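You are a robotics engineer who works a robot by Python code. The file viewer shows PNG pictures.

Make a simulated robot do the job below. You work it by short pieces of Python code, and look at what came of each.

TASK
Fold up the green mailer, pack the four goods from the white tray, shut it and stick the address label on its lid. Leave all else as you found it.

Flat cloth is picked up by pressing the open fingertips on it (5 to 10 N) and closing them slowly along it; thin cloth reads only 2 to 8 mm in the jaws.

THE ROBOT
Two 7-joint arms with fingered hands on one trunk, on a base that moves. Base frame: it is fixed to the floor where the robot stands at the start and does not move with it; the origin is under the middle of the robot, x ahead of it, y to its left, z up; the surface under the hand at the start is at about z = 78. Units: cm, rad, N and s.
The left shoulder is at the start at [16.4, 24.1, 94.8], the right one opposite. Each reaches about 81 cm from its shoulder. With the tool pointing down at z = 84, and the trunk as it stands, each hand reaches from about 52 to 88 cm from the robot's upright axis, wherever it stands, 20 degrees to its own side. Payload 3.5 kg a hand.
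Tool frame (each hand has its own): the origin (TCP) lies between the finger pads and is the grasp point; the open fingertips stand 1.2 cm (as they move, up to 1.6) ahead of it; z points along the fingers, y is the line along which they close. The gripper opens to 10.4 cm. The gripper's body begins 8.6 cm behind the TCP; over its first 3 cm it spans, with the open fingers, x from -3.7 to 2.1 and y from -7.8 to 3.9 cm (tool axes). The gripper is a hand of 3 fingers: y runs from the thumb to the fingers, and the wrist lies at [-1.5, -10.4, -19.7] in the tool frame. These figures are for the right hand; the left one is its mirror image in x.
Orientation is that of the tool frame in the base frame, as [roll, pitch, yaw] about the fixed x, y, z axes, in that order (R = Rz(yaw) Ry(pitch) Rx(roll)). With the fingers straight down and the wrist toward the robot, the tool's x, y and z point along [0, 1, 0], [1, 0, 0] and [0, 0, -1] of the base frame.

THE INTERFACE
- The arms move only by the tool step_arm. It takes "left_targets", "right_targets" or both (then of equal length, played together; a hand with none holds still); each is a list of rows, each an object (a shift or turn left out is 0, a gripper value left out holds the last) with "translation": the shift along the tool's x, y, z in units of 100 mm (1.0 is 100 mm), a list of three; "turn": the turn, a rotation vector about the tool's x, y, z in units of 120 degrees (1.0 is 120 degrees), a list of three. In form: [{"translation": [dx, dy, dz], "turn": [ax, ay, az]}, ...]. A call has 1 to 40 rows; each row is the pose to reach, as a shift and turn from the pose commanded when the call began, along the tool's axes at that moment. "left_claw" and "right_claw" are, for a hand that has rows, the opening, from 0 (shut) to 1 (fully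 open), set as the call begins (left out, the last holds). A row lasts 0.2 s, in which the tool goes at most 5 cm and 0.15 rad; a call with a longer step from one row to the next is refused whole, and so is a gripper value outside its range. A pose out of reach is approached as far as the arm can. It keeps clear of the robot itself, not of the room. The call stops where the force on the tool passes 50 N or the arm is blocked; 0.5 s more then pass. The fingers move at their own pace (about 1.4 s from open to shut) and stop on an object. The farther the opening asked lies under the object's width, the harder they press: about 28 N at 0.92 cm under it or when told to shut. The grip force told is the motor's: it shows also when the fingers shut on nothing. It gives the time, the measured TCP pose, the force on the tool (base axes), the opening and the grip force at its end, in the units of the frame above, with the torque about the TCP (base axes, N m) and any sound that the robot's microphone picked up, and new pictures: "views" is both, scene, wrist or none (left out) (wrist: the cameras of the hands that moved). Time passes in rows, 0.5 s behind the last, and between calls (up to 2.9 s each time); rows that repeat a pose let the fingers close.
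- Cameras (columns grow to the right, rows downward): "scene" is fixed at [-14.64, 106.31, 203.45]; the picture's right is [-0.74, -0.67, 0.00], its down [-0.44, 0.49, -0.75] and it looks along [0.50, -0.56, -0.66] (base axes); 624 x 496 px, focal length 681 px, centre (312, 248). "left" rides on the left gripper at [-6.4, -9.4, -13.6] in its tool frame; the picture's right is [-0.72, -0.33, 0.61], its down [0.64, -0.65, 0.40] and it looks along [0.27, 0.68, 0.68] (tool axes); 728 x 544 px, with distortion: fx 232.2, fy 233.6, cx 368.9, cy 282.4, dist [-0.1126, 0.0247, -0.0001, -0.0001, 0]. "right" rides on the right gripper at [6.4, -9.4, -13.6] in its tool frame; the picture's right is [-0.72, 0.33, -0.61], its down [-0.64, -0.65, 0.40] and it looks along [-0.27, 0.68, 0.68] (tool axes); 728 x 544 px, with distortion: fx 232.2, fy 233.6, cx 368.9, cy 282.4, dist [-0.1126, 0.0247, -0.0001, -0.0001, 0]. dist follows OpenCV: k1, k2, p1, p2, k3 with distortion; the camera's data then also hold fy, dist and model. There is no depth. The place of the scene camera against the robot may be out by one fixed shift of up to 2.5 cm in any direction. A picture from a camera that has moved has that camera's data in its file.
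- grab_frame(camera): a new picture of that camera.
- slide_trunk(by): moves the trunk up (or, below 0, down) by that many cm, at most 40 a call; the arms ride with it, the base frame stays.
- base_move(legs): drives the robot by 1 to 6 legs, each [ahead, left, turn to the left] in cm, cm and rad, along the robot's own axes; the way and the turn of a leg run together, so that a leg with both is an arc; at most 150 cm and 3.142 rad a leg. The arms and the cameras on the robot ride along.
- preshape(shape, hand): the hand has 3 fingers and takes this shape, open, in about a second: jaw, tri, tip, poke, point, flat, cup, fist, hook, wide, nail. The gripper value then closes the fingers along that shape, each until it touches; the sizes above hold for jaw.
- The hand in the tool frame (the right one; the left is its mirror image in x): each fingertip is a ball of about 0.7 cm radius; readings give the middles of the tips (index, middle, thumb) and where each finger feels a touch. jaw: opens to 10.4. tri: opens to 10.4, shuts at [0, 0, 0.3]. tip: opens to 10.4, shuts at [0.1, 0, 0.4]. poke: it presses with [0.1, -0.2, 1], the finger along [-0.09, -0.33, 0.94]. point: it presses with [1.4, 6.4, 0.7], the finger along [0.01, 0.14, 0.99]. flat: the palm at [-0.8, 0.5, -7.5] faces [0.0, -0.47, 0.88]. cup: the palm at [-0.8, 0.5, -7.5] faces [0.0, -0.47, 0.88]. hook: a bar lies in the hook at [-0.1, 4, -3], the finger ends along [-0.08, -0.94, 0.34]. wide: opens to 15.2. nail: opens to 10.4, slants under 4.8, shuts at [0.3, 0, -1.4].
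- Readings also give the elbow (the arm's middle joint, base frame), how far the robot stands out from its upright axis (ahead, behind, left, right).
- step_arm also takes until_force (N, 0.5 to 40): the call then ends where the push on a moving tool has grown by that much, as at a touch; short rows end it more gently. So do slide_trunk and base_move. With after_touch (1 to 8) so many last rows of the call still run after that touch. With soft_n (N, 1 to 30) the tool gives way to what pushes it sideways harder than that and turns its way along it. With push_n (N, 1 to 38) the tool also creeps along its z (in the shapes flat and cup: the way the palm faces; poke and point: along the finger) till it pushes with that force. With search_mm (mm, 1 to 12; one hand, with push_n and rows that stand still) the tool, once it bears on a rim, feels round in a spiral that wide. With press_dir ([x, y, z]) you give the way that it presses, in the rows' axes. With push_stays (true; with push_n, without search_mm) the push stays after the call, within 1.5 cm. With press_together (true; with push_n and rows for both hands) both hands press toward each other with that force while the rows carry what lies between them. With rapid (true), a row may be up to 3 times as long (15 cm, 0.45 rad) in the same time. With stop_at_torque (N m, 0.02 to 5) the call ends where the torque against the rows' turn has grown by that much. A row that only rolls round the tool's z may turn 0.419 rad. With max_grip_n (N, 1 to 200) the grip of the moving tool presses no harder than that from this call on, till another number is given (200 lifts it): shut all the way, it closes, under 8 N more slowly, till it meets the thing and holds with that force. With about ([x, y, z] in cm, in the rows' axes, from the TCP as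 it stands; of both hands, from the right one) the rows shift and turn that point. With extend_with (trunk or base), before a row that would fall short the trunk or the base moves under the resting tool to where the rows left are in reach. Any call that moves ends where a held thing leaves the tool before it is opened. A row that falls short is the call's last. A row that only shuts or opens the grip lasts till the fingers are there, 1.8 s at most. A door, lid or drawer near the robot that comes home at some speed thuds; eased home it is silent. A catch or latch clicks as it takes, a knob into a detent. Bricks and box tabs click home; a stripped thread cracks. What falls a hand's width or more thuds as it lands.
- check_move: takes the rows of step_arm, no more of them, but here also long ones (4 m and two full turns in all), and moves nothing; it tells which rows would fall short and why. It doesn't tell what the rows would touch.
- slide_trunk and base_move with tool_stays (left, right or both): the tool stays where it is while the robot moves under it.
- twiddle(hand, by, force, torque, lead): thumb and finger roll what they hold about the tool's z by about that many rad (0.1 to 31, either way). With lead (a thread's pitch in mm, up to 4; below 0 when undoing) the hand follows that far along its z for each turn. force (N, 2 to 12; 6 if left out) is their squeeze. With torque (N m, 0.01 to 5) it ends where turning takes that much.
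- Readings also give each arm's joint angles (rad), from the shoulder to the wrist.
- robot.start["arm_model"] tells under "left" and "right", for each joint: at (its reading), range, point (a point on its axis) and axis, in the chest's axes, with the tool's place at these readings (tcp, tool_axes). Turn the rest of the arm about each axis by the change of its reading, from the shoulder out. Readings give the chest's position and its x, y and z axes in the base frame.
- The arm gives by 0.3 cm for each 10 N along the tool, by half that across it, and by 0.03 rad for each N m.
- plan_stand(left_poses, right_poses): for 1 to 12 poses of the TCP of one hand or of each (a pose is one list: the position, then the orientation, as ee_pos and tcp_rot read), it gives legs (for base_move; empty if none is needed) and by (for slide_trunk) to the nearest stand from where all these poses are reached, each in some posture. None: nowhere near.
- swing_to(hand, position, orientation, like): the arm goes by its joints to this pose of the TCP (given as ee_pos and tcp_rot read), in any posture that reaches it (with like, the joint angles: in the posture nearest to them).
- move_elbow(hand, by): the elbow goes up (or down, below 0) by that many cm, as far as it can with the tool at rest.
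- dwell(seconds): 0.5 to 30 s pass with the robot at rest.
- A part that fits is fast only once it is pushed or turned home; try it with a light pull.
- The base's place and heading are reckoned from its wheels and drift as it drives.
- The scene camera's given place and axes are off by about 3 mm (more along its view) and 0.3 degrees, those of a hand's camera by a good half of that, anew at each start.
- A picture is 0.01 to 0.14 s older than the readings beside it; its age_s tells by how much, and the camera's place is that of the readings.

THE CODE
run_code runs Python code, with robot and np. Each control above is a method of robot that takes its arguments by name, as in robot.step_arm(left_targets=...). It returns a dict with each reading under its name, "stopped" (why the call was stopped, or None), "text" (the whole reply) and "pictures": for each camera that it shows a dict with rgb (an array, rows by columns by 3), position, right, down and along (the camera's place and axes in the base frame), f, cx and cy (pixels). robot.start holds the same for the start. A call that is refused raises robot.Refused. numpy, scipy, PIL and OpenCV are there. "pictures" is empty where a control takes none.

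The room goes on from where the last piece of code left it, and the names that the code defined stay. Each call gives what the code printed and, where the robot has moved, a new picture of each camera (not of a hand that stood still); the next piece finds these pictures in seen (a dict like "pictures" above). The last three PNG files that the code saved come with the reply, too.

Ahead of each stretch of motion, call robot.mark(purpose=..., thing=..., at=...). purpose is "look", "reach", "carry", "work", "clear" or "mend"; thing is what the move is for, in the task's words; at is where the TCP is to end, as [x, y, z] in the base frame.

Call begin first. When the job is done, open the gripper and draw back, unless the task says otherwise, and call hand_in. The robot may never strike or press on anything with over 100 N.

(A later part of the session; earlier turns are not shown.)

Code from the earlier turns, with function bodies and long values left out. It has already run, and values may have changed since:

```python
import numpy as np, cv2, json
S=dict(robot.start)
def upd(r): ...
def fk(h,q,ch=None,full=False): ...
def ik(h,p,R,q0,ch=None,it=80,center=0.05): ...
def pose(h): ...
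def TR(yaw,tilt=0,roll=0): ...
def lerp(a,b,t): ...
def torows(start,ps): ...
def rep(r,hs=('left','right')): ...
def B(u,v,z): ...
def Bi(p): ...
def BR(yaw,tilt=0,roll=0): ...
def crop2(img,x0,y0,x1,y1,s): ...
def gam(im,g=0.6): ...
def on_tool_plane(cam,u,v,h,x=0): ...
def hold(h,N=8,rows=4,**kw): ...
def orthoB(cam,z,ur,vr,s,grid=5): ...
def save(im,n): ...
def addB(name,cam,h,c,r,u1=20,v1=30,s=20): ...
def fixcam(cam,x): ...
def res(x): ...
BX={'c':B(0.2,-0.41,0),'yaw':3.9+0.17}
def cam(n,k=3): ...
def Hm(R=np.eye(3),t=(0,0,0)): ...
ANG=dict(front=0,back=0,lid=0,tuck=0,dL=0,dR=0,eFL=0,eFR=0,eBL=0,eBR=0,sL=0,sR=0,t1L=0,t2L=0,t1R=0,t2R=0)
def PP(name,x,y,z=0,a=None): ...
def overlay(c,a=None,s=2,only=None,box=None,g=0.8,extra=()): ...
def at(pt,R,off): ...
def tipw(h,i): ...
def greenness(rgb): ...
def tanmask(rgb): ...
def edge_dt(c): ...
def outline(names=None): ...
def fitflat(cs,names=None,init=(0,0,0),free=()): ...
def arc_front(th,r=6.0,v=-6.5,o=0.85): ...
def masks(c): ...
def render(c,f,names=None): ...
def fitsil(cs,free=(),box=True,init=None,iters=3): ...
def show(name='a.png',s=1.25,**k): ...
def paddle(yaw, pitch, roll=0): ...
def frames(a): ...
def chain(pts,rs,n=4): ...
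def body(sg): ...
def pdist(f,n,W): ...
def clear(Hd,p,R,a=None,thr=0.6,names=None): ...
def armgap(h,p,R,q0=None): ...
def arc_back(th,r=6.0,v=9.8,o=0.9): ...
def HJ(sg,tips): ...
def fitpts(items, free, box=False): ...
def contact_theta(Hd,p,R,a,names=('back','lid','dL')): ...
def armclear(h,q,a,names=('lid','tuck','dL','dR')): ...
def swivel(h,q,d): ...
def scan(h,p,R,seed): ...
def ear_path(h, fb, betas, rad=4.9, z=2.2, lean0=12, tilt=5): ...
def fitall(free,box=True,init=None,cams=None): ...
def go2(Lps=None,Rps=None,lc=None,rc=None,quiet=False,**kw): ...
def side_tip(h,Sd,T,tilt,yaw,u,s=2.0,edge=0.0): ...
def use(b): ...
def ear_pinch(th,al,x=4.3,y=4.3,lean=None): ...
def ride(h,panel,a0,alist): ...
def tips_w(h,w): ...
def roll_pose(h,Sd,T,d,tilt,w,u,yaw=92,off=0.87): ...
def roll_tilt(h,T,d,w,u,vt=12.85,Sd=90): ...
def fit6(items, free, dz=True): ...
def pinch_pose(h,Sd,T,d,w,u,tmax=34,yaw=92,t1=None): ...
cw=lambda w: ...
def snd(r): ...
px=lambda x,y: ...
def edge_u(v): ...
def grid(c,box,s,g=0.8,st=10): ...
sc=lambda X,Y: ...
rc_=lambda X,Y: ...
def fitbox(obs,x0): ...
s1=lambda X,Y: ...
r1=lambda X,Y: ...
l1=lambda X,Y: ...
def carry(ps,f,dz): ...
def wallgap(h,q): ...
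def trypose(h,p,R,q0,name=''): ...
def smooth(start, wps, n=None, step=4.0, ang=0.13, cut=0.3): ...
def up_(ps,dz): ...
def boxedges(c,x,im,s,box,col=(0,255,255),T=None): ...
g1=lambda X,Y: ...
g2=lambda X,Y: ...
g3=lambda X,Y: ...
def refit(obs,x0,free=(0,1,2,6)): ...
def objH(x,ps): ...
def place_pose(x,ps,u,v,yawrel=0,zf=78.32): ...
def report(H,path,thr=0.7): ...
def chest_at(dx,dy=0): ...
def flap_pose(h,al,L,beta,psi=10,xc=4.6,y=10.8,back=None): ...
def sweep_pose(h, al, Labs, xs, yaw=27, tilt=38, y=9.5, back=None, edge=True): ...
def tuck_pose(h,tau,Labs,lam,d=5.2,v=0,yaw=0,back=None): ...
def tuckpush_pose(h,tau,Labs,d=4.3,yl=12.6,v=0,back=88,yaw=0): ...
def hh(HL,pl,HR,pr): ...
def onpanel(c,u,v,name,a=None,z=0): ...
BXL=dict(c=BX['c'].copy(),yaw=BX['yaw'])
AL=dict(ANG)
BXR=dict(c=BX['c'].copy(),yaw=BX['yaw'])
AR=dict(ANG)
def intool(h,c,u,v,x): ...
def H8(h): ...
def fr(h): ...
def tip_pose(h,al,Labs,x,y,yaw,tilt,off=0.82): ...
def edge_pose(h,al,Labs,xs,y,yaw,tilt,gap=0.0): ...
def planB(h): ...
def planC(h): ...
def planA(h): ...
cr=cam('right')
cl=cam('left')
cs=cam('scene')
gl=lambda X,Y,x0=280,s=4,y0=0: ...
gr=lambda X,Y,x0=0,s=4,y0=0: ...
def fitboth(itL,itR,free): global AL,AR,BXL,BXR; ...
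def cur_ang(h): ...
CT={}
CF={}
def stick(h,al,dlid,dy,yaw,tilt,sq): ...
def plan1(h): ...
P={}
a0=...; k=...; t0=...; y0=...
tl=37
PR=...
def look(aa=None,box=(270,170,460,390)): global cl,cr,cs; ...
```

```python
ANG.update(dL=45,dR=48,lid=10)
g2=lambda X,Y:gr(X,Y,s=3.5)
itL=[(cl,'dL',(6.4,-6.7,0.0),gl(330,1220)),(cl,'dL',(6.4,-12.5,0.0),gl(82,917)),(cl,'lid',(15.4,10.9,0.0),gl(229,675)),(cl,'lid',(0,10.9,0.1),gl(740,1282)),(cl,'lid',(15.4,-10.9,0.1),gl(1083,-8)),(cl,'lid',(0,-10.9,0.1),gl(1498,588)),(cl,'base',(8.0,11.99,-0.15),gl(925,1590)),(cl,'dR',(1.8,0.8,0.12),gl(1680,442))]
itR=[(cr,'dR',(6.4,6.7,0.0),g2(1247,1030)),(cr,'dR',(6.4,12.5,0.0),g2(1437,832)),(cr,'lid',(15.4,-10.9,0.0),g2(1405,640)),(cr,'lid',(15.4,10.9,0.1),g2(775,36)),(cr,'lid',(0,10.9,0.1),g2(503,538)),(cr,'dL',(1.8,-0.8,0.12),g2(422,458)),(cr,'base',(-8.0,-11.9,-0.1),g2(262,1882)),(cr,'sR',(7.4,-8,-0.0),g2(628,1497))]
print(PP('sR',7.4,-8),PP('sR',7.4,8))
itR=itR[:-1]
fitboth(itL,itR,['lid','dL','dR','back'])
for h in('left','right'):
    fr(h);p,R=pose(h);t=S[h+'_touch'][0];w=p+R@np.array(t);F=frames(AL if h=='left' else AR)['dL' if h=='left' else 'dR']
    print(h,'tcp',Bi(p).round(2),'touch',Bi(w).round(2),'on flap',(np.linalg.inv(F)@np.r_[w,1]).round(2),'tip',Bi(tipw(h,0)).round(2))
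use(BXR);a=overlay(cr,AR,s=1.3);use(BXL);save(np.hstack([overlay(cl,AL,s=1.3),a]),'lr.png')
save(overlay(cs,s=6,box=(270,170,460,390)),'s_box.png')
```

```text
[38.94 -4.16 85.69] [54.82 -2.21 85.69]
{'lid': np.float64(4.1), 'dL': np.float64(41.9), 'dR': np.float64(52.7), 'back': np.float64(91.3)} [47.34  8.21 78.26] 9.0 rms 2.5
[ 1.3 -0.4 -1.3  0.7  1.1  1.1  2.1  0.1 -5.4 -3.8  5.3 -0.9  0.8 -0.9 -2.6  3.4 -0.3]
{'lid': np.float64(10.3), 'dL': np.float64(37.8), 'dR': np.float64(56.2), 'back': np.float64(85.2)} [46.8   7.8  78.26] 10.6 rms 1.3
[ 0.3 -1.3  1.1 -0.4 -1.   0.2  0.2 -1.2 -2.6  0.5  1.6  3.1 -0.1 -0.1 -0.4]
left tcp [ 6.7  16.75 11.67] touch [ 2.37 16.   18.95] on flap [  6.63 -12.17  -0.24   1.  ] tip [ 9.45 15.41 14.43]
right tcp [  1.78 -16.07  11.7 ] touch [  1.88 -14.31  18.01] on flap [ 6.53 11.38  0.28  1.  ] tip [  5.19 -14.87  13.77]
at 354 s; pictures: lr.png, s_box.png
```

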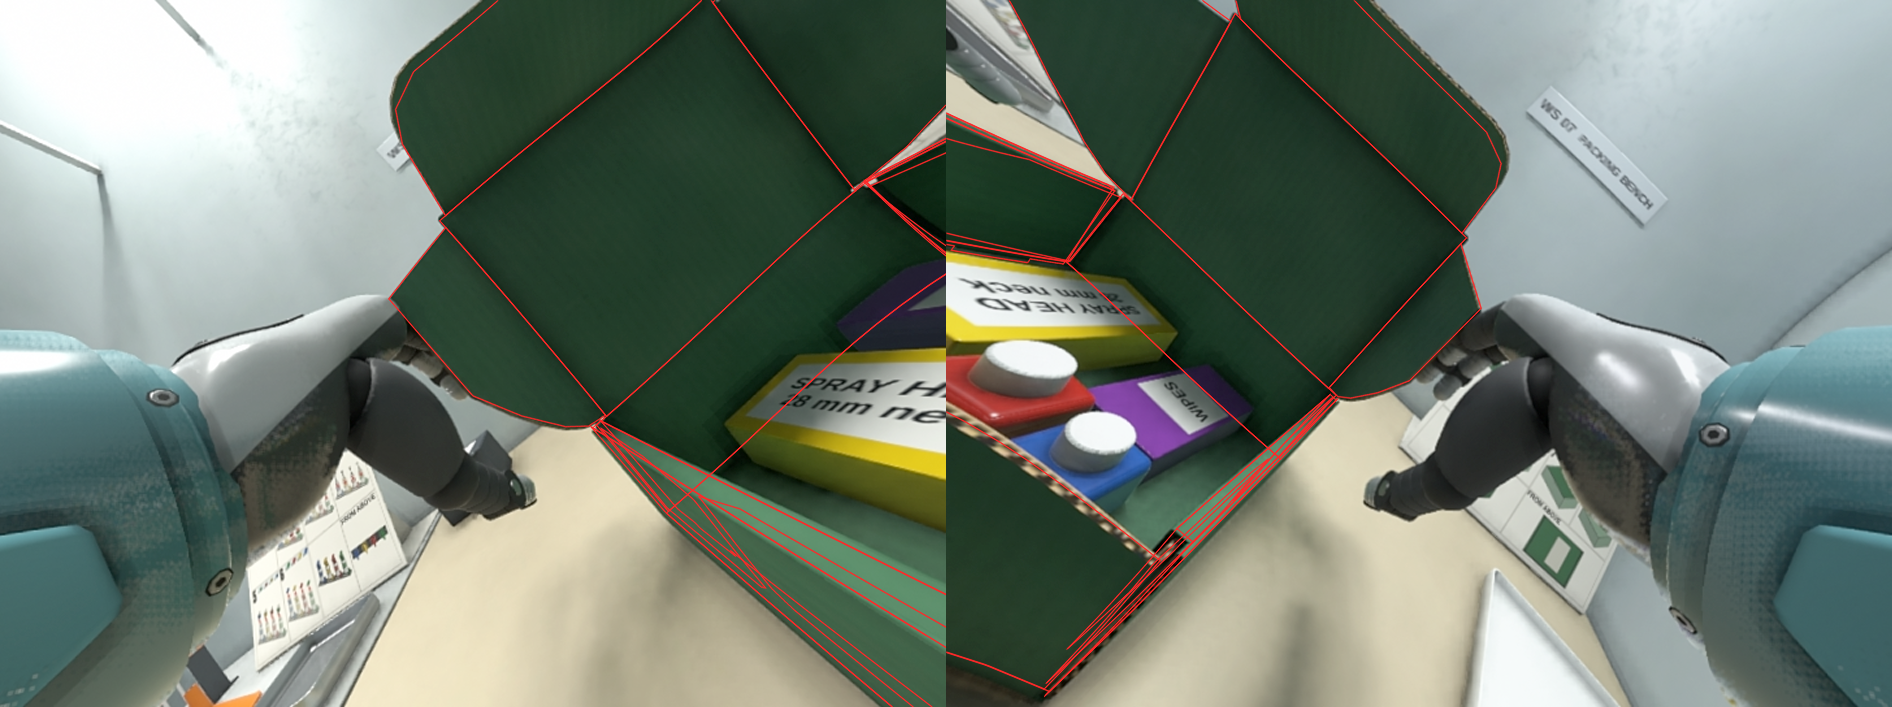

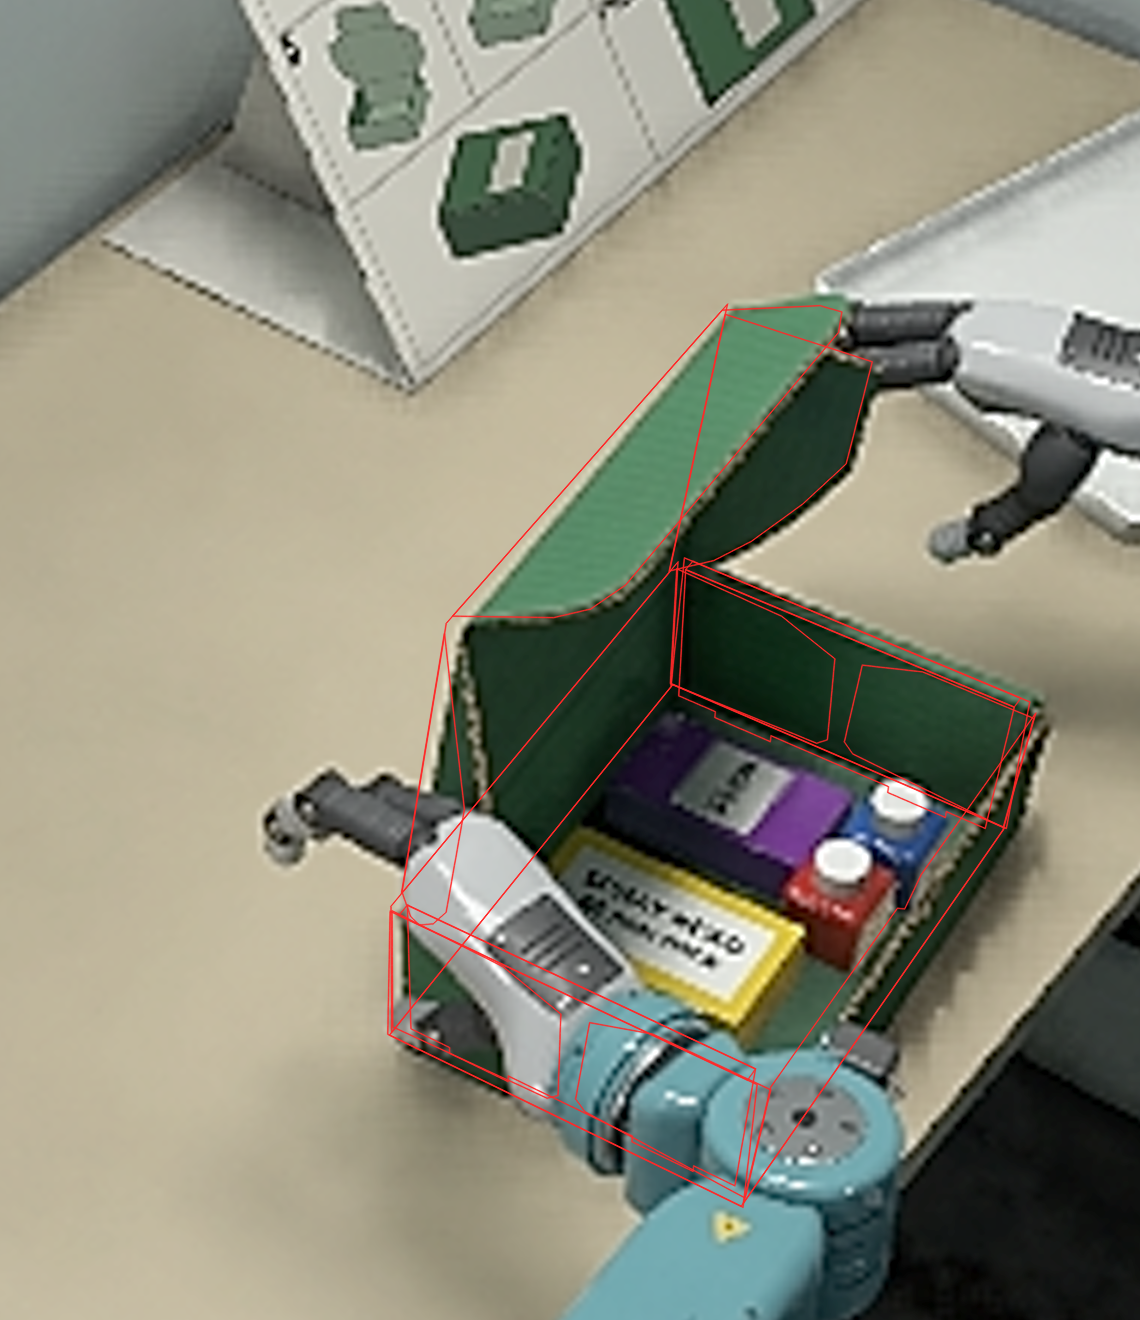

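```python
ANG.update(back=85,lid=10.3,dR=56)
use(BXR);s=fit6([itL[i] for i in(0,1,2,3,5)]+[(cl,'lid',(14.85,-10.9,0.1),gl(1089,3))],['lid','dL'],dz=True);print(s.fun.round(1));BXL=dict(c=BX['c'].copy(),yaw=BX['yaw']);AL=dict(ANG)
for h in('left','right'):
    fr(h);p,R=pose(h);CT[h]=np.array(S[h+'_touch'][0]);A_=AL if h=='left' else AR;sd='dL' if h=='left' else 'dR'
    CF[h]=(np.linalg.inv(frames(A_)[sd])@np.r_[p+R@CT[h],1])[:3];print(h,cur_ang(h),CF[h].round(2),A_[sd],A_['lid'],A_['back'])
def plan2(h):
    y0,t0=cur_ang(h);y0=abs(y0);a0=(AL['dL'] if h=='left' else AR['dR'])
    return [stick(h,a0+(81-a0)*f,-3*f,0.1*f,y0+(6-y0)*f,t0,0) for f in(0.1,0.28,0.48,0.68,0.86,1)]
P={}
for h in('left','right'):
    pl=plan2(h);P[h]=[p for p,a in pl];H=H8(h)
    for ps,a in pl: fr(h);print(' ',round(a['dL' if h=='left' else 'dR']),Bi(ps[0]).round(2),clear(H,*ps,a=a,thr=1.2))
print(hh(H8('left'),P['left'][-1],H8('right'),P['right'][-1]))
print(robot.check_move(left_targets=torows(pose('left'),P['left']),right_targets=torows(pose('right'),P['right']))['text'])
```

```text
{'lid': np.float64(11.5), 'dL': np.float64(41.7)} [46.75  8.08 78.34] 9.2 rms 1.1
[ 1.7 -0.  -1.2  1.   0.5  0.   0.9 -0.7  0.5  0.9 -2.7 -1.4  0.2]
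left (np.float64(-13.2971873453673), np.float64(48.62077757650223)) [  6.58 -12.2   -0.3 ] 41.66567124362859 11.540190829039105 85
right (np.float64(8.766627744045975), np.float64(37.333509012425004)) [ 6.53 11.38  0.28] 56.16582184133879 10.305832961879105 85.2188632808431
  46 [ 7.09 16.53 11.58] {'palm/dL': 0.7, 'index/dL': 0.3}
  53 [ 6.63 16.04 11.56] {'palm/dL': 0.8, 'index/dL': 0.3}
  61 [ 6.2  15.42 11.56] {'palm/dL': 0.8, 'index/dL': 0.3}
  68 [ 5.87 14.73 11.57] {'palm/dL': 0.8, 'index/dL': 0.2}
  75 [ 5.66 14.06 11.6 ] {'palm/dL': 0.8, 'index/dL': 0.2}
  81 [ 5.57 13.53 11.63] {'palm/dL': 0.8, 'index/lid': 0.9, 'index/dL': 0.2}
  59 [  1.68 -15.77  11.69] {'index/dR': 0.0}
  63 [  1.54 -15.31  11.72] {'index/dR': -0.0}
  68 [  1.43 -14.78  11.75] {'index/dR': -0.0}
  73 [  1.36 -14.24  11.8 ] {'index/dR': -0.1}
  78 [  1.34 -13.74  11.84] {'index/dR': -0.1}
  81 [  1.36 -13.35  11.87] {'index/dR': -0.2}
14.578079623633393
every row is in reach
left fingertips at the last pose, as now bent (base frame): [[53.2, 21.8, 92.4], [53.1, 23.5, 92.4], [47.7, 22.1, 86.4]]
right fingertips at the last pose, as now bent (base frame): [[53.8, -3.3, 92.4], [54.2, -5.0, 92.4], [47.6, -5.8, 87.6]]
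at 354 s; pictures: scene
```

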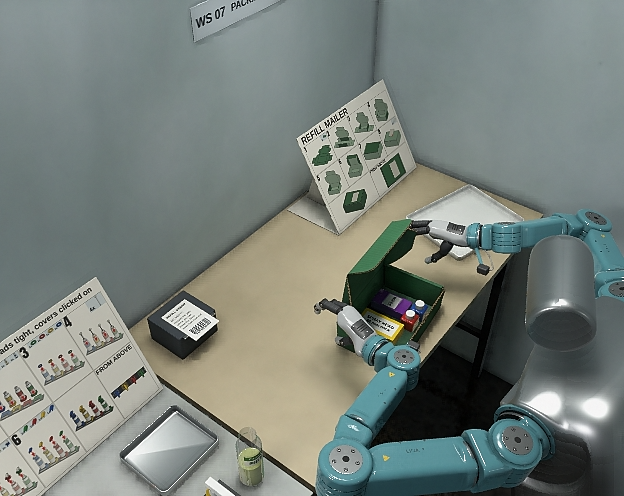

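```python
ANG.update(back=85)
for dx in(0,-6,-9):
    ch=chest_at(dx)
    print('dx',dx)
    for h in('left','right'):
        for yaw,tilt in[(28,40),(35,35),(45,35)]:
            o=[]
            for L in(0,30,62):
                ps,a=tip_pose(h,96,L,3.0,10.3,yaw,tilt)
                q,ep,er,m=ik(h,*ps,S[h+'_joint angles'],ch=ch,center=0.02,it=70);o.append('%.1f/%.2f j4 %.2f j5 %.2f j6 %.2f j7 %.2f'%(ep,er,q[3],q[4],q[5],q[6]))
            print(' ',h,yaw,tilt,o)
    for tl_ in(55,62):
        q,ep,er,m=ik('left',np.array([74.8,43,85.6]),TR(4,tl_),S['left_joint angles'],ch=ch,center=0.02,it=90);print('  label',tl_,round(ep,1),q.round(2),fk('left',q,ch,True)[2][[3,5]].round(0).tolist())
```

```text
dx 0
  left 28 40 ['0.0/0.00 j4 2.46 j5 0.55 j6 -1.14 j7 1.33', '6.2/0.15 j4 2.51 j5 0.43 j6 -1.27 j7 1.44', '11.9/0.29 j4 2.51 j5 0.13 j6 -1.34 j7 1.50']
  left 35 35 ['0.0/0.00 j4 2.37 j5 0.81 j6 -0.95 j7 1.11', '2.6/0.06 j4 2.51 j5 0.67 j6 -1.04 j7 1.26', '9.0/0.21 j4 2.51 j5 0.38 j6 -1.07 j7 1.37']
  left 45 35 ['0.0/0.00 j4 2.27 j5 1.04 j6 -0.69 j7 0.81', '0.0/0.00 j4 2.48 j5 0.85 j6 -0.73 j7 1.00', '4.5/0.10 j4 2.51 j5 0.51 j6 -0.72 j7 1.18']
  right 28 40 ['0.0/0.00 j4 2.11 j5 -2.19 j6 0.59 j7 -2.42', '0.0/0.00 j4 2.31 j5 -2.33 j6 0.62 j7 -2.32', '0.0/0.00 j4 2.42 j5 -2.55 j6 0.58 j7 -2.26']
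  right 35 35 ['0.0/0.00 j4 1.98 j5 -1.72 j6 0.59 j7 -2.86', '0.0/0.00 j4 2.19 j5 -1.87 j6 0.54 j7 -2.71', '0.0/0.00 j4 2.31 j5 -2.13 j6 0.45 j7 -2.57']
  right 45 35 ['1.2/0.32 j4 1.81 j5 -1.56 j6 0.97 j7 -3.00', '1.0/0.26 j4 2.03 j5 -1.56 j6 0.85 j7 -3.00', '1.1/0.29 j4 2.16 j5 -1.55 j6 0.63 j7 -3.00']
  label 55 0.0 [ 1.71  0.84 -1.37  1.28 -0.33 -0.51  1.74] [[26.0, 52.0, 90.0], [53.0, 43.0, 88.0]]
  label 62 0.0 [ 1.6   0.82 -1.28  1.26 -0.67 -0.54  1.97] [[26.0, 52.0, 88.0], [52.0, 43.0, 86.0]]
dx -6
  left 28 40 ['0.0/0.00 j4 2.23 j5 0.54 j6 -1.00 j7 1.26', '0.0/0.00 j4 2.43 j5 0.41 j6 -1.12 j7 1.37', '1.1/0.03 j4 2.51 j5 0.17 j6 -1.19 j7 1.47']
  left 35 35 ['0.0/0.00 j4 2.14 j5 0.82 j6 -0.84 j7 1.02', '0.0/0.00 j4 2.35 j5 0.67 j6 -0.92 j7 1.17', '0.0/0.00 j4 2.48 j5 0.41 j6 -0.95 j7 1.32']
  left 45 35 ['0.0/0.00 j4 2.03 j5 1.12 j6 -0.59 j7 0.68', '0.0/0.00 j4 2.25 j5 0.89 j6 -0.63 j7 0.89', '0.0/0.00 j4 2.38 j5 0.57 j6 -0.63 j7 1.10']
  right 28 40 ['0.0/0.00 j4 1.85 j5 -2.05 j6 0.45 j7 -2.56', '0.0/0.00 j4 2.07 j5 -2.24 j6 0.50 j7 -2.43', '0.0/0.00 j4 2.19 j5 -2.46 j6 0.49 j7 -2.36']
  right 35 35 ['0.4/0.10 j4 1.71 j5 -1.58 j6 0.60 j7 -3.00', '0.0/0.00 j4 1.94 j5 -1.71 j6 0.50 j7 -2.93', '0.0/0.00 j4 2.07 j5 -1.95 j6 0.34 j7 -2.74']
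  right 45 35 ['2.0/0.52 j4 1.49 j5 -1.57 j6 1.05 j7 -3.00', '1.6/0.42 j4 1.76 j5 -1.56 j6 0.97 j7 -3.00', '1.7/0.45 j4 1.89 j5 -1.56 j6 0.84 j7 -3.00']
  label 55 0.0 [ 1.73  0.57 -1.26  0.78 -0.49 -0.27  1.79] [[25.0, 46.0, 90.0], [53.0, 43.0, 88.0]]
  label 62 0.0 [ 1.62  0.53 -1.08  0.75 -1.1  -0.29  2.22] [[25.0, 45.0, 87.0], [52.0, 43.0, 86.0]]
dx -9
  left 28 40 ['0.0/0.00 j4 2.11 j5 0.54 j6 -0.93 j7 1.22', '0.0/0.00 j4 2.32 j5 0.41 j6 -1.04 j7 1.34', '0.0/0.00 j4 2.43 j5 0.18 j6 -1.10 j7 1.45']
  left 35 35 ['0.0/0.00 j4 2.02 j5 0.84 j6 -0.78 j7 0.96', '0.0/0.00 j4 2.23 j5 0.68 j6 -0.86 j7 1.13', '0.0/0.00 j4 2.36 j5 0.43 j6 -0.89 j7 1.28']
  left 45 35 ['0.0/0.00 j4 1.90 j5 1.18 j6 -0.54 j7 0.59', '0.0/0.00 j4 2.13 j5 0.93 j6 -0.58 j7 0.83', '0.0/0.00 j4 2.26 j5 0.61 j6 -0.57 j7 1.06']
  right 28 40 ['0.0/0.00 j4 1.71 j5 -1.92 j6 0.37 j7 -2.67', '0.0/0.00 j4 1.94 j5 -2.18 j6 0.43 j7 -2.49', '0.0/0.00 j4 2.06 j5 -2.40 j6 0.43 j7 -2.40']
  right 35 35 ['0.9/0.24 j4 1.55 j5 -1.57 j6 0.69 j7 -3.00', '0.3/0.07 j4 1.80 j5 -1.60 j6 0.49 j7 -3.00', '0.0/0.00 j4 1.94 j5 -1.79 j6 0.30 j7 -2.89']
  right 45 35 ['2.5/0.64 j4 1.30 j5 -1.57 j6 1.08 j7 -3.00', '2.0/0.52 j4 1.60 j5 -1.57 j6 1.01 j7 -3.00', '2.1/0.54 j4 1.75 j5 -1.57 j6 0.91 j7 -3.00']
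  label 55 0.5 [ 1.84  0.31 -1.5   0.24 -1.58 -0.15  3.  ] [[25.0, 38.0, 92.0], [52.0, 43.0, 88.0]]
  label 62 1.1 [ 1.79  0.35 -1.39  0.31 -1.61 -0.3   3.  ] [[24.0, 39.0, 91.0], [52.0, 43.0, 86.0]]
at 354 s; pictures: none, as the robot has not moved
```

```python
P={};AFT={}
for h in('left','right'):
    pl=plan2(h);t0=cur_ang(h)[1]
    back_=[stick(h,al,-4,0.0,yw,t0,sq)[0] for al,yw,sq in[(74,7,0),(62,9,0),(50,12,-0.3),(45,15,-1.2)]]
    pre,a=tip_pose(h,47,-4,3.0,10.8,30,38,off=2.4)
    tail=smooth(back_[-1],[pre],n=5)
    P[h]=[p for p,a in pl]+back_+tail;H=H8(h);AFT[h]=pre
    fr(h)
    for ps in back_[-2:]+tail: print(h,Bi(ps[0]).round(2),clear(H,*ps,a={'lid':3,'dL':47,'dR':47},thr=1.2))
print(robot.check_move(left_targets=torows(pose('left'),P['left']),right_targets=torows(pose('right'),P['right']))['text'])
```

```text
left [ 7.49 16.51 11.92] {'index/dL': 0.1}
left [ 7.93 17.59 11.94] {}
left [ 7.68 17.49 12.5 ] {}
left [ 7.25 17.33 13.45] {}
left [ 6.82 17.17 14.39] {'index/dL': 1.2}
left [ 6.39 17.01 15.33] {}
left [ 6.13 16.91 15.9 ] {}
right [  3.04 -16.9   12.13] {'index/dR': -0.2}
right [  3.49 -18.23  12.14] {'index/dR': 1.0}
right [  3.87 -18.04  12.67] {'index/dR': 1.0}
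right [  4.5  -17.73  13.57] {'index/dR': 0.8}
right [  5.13 -17.41  14.46] {'index/dR': 0.7}
right [  5.76 -17.1   15.36] {'index/dR': 1.1}
right [  6.13 -16.91  15.9 ] {}
every row is in reach
left fingertips at the last pose, as now bent (base frame): [[53.2, 23.8, 96.1], [53.8, 25.4, 96.1], [47.4, 26.7, 91.3]]
right fingertips at the last pose, as now bent (base frame): [[58.2, -4.8, 96.5], [59.3, -6.1, 96.4], [53.7, -9.5, 91.6]]
at 354 s; pictures: scene
```

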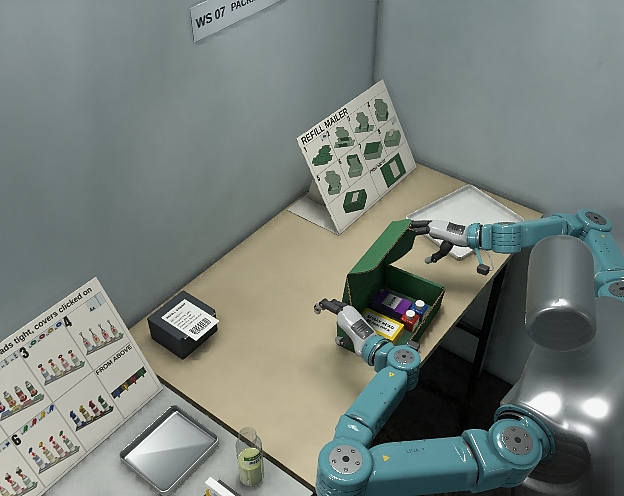

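```python
P={}
for h in('left','right'):
    pl=plan2(h);t0=cur_ang(h)[1]
    back_=[stick(h,al,-4,0.0,yw,t0,sq)[0] for al,yw,sq in[(81,6,0),(73,7,0),(61,9,0),(50,12,-0.4),(45,15,-1.4)]]
    pre,a=tip_pose(h,47,-4,3.0,10.8,30 if h=='left' else 25,39,off=2.6)
    P[h]=[p for p,a in pl]+back_+smooth(back_[-1],[pre],n=4)
robot.mark(purpose='work',thing='dust flaps of the mailer',at=P['left'][-1][0].round(1).tolist())
r=go2(P['left'],P['right'])
ANG.update(lid=2,dL=47,dR=47)
look()
```

```text
t 357.1 stopped: None
  left [50.35, 25.67, 93.92] rot [2.472, -0.016, 1.212] F [-0.3, 0.0, -0.8] T [0.02, 0.0, -0.03] op 6.75 grip 0.1 elb [18.0, 58.5, 100.06]
     tips [[-0.67, 4.02, 0.39], [1.11, 3.93, 0.38], [0.0, -4.15, 0.36]] q [2.325, 1.175, -1.676, 2.323, 0.651, -0.859, 1.23]
  right [56.03, -7.43, 94.08] rot [2.466, -0.001, 2.192] F [0.3, -0.4, -0.8] T [0.02, 0.01, 0.0] op 6.84 grip 0.1 elb [22.52, -39.97, 94.4]
     tips [[0.57, 4.0, 0.32], [-1.08, 3.97, 0.39], [0.05, -4.08, 0.34]] q [1.827, 0.991, -1.138, 1.95, -2.054, 0.648, -2.627]
   left joints allow a turn about the tool's z of : [0.349, -1.92]
   right joints allow a turn about the tool's z of : [5.934, -0.175]
at 357 s; pictures: scene, right, left, lr.png, s_box.png
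```

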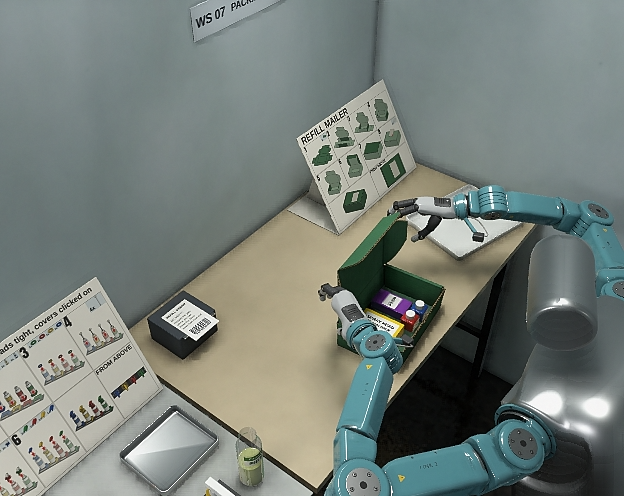

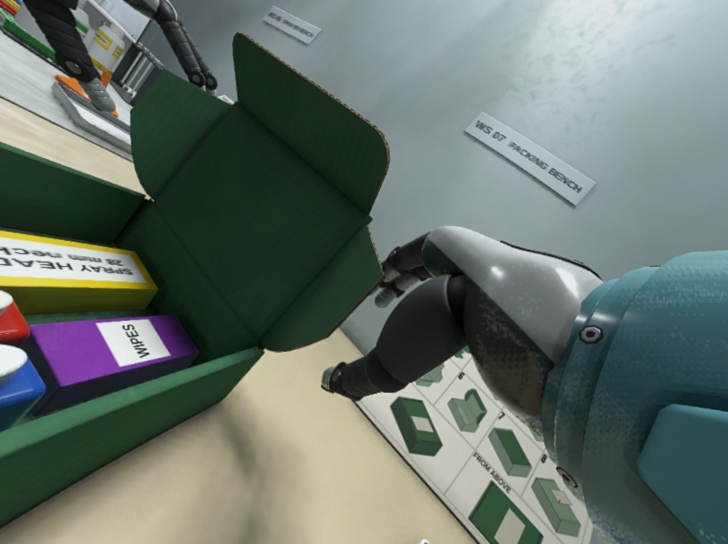

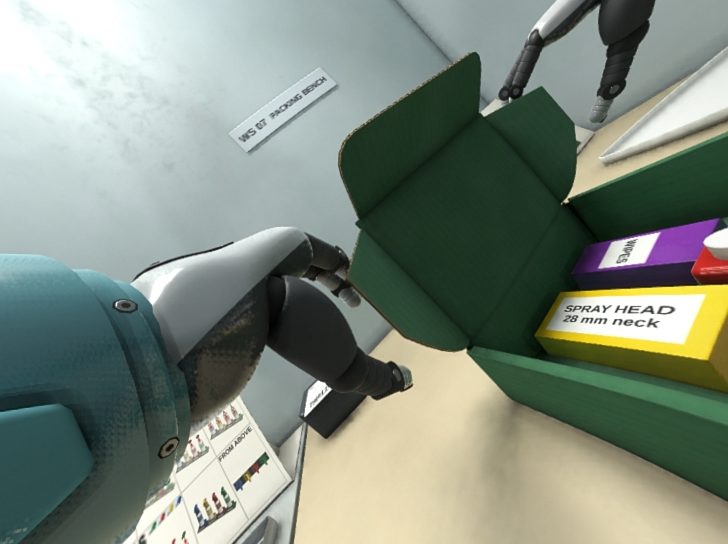

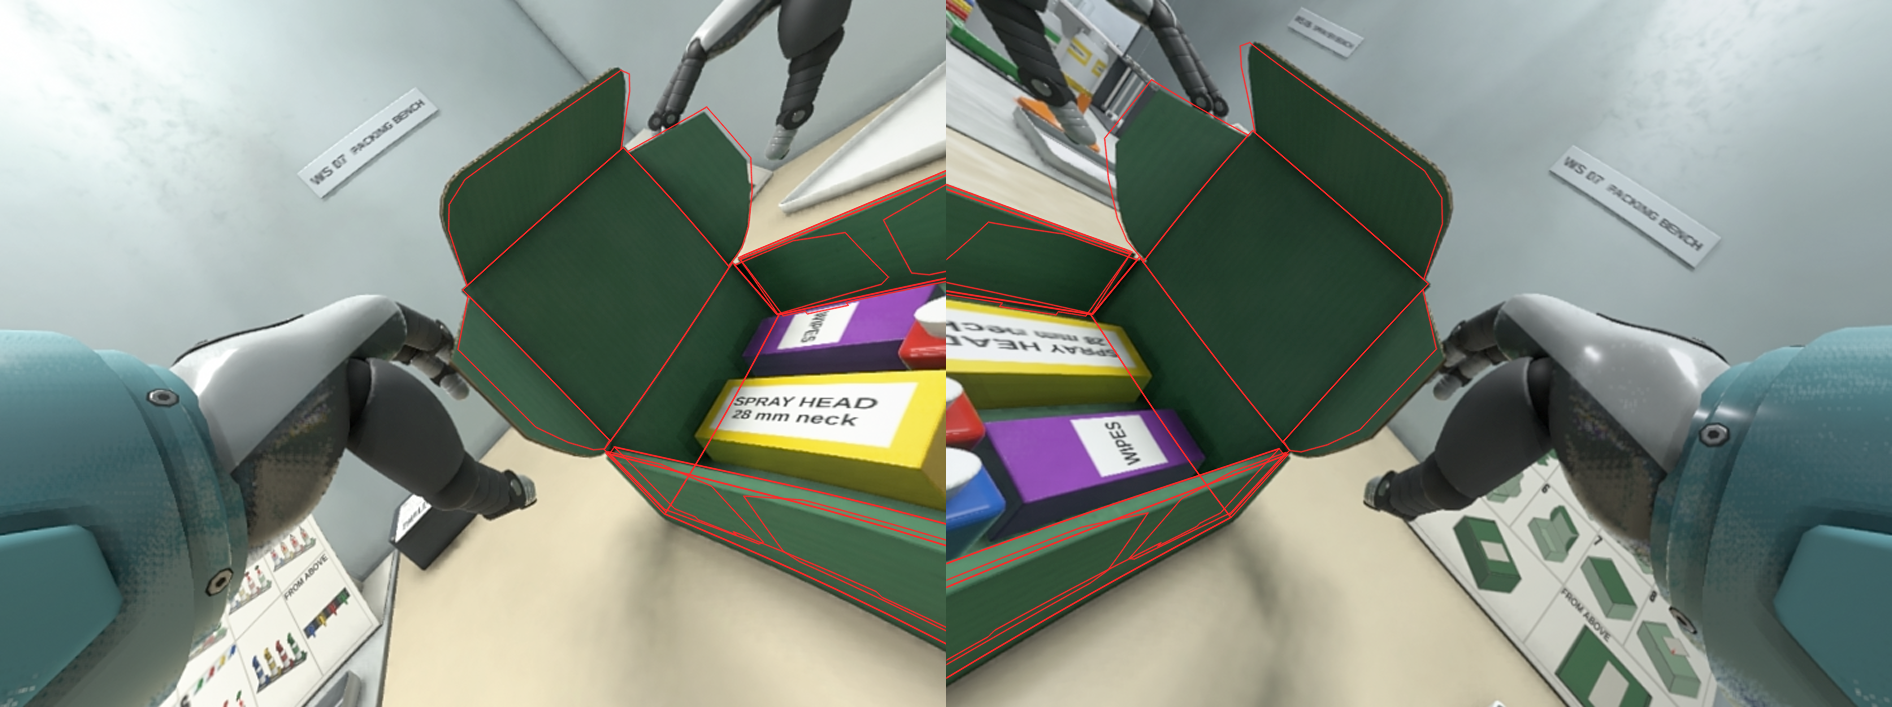

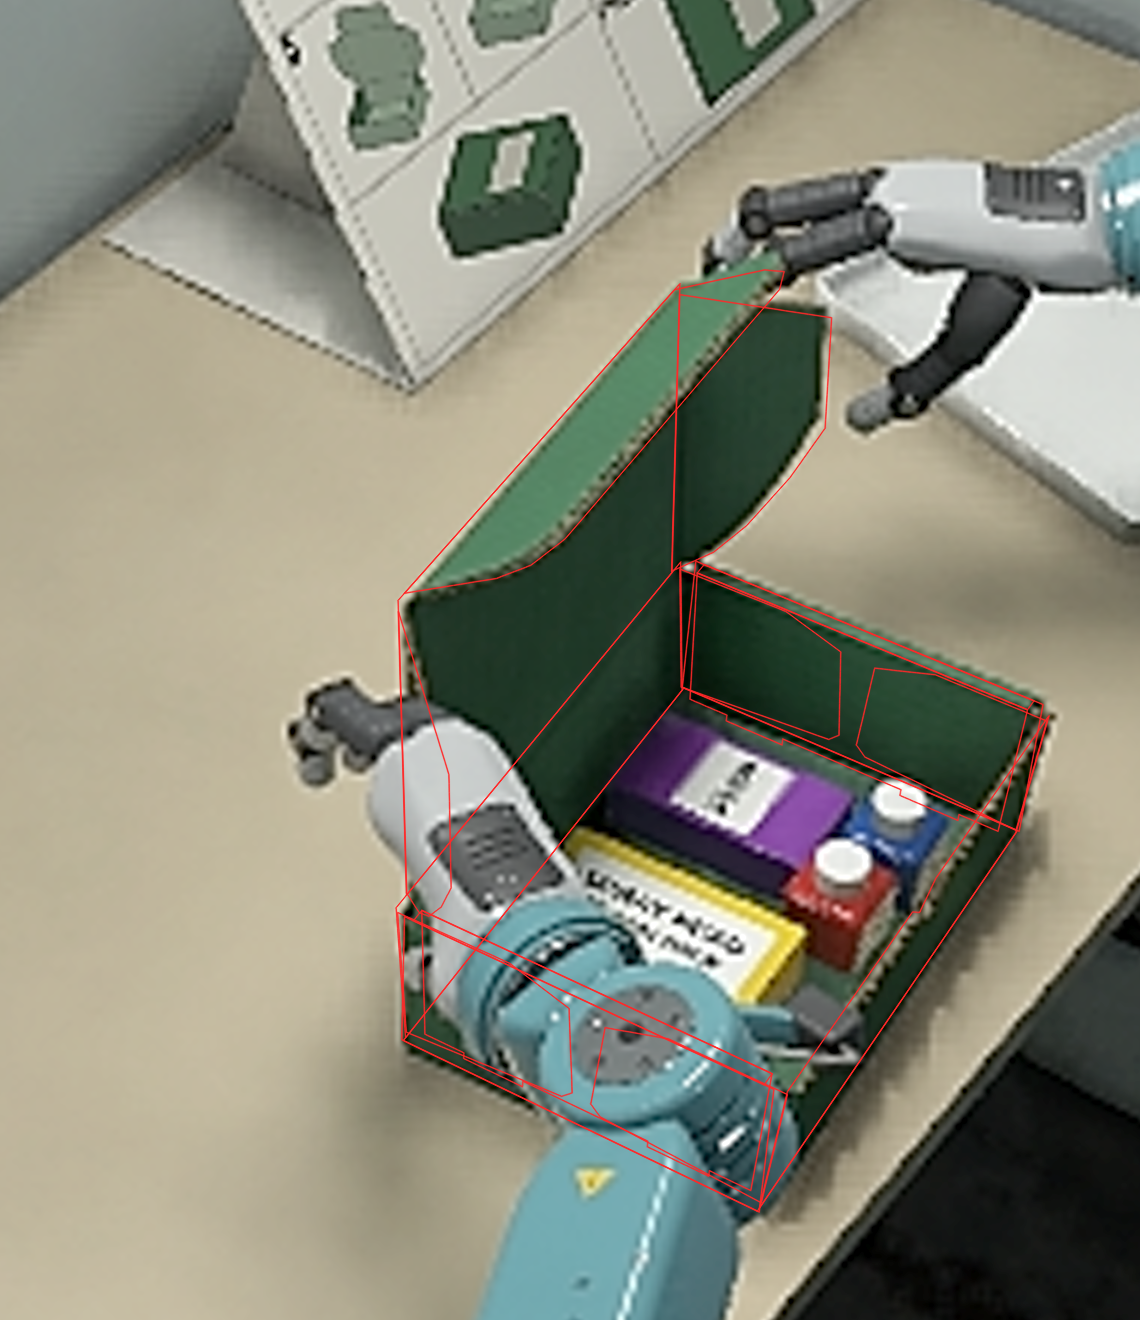

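```python
ch=chest_at(-7)
for h in('left','right'):
    q,ep,er,m=ik(h,*pose(h),S[h+'_joint angles'],ch=ch,center=0.0,it=70);print(h,round(ep,2),round(er,2),q.round(2))
    ok=ep<0.1 and er<0.02
    assert ok
robot.mark(purpose='reach',thing='lid of the mailer (room for the elbows)',at=pose('left')[0].round(1).tolist())
r=upd(robot.base_move(legs=[[-7,0,0]],tool_stays='both'));rep(r);print(r['robot x, y, heading'],r['chest position'])
ANG.update(dL=43,dR=43)
look()
save(np.hstack([grid(cl,(320,30,640,420),3,g=0.55),grid(cr,(100,10,420,400),3,g=0.55)]),'z1.png')
```

```text
left 0.0 0.0 [ 2.29  1.04 -1.7   2.05  0.67 -0.72  1.17]
right 0.0 0.0 [ 1.88  0.83 -1.19  1.62 -1.88  0.58 -2.89]
t 359.3 stopped: None
  left [50.59, 25.82, 93.96] rot [2.469, -0.016, 1.214] F [-0.1, -0.8, -0.2] T [-0.01, 0.03, 0.02] op 6.75 grip 0.1 elb [14.8, 56.3, 101.38]
     tips [[-0.67, 4.02, 0.39], [1.11, 3.93, 0.38], [0.0, -4.15, 0.36]] q [2.323, 1.03, -1.737, 2.042, 0.661, -0.712, 1.183]
  right [56.51, -7.21, 94.0] rot [2.466, -0.001, 2.192] F [-0.1, -0.1, 0.6] T [-0.02, 0.0, 0.01] op 6.84 grip 0.0 elb [19.44, -36.7, 94.56]
     tips [[0.57, 4.0, 0.32], [-1.08, 3.97, 0.39], [0.05, -4.08, 0.34]] q [1.876, 0.827, -1.185, 1.62, -1.874, 0.581, -2.897]
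[-18.61, 7.92, -0.004] [-4.5, 7.88, 96.43]
at 359 s; pictures: scene, right, left, lr.png, s_box.png, z1.png
```

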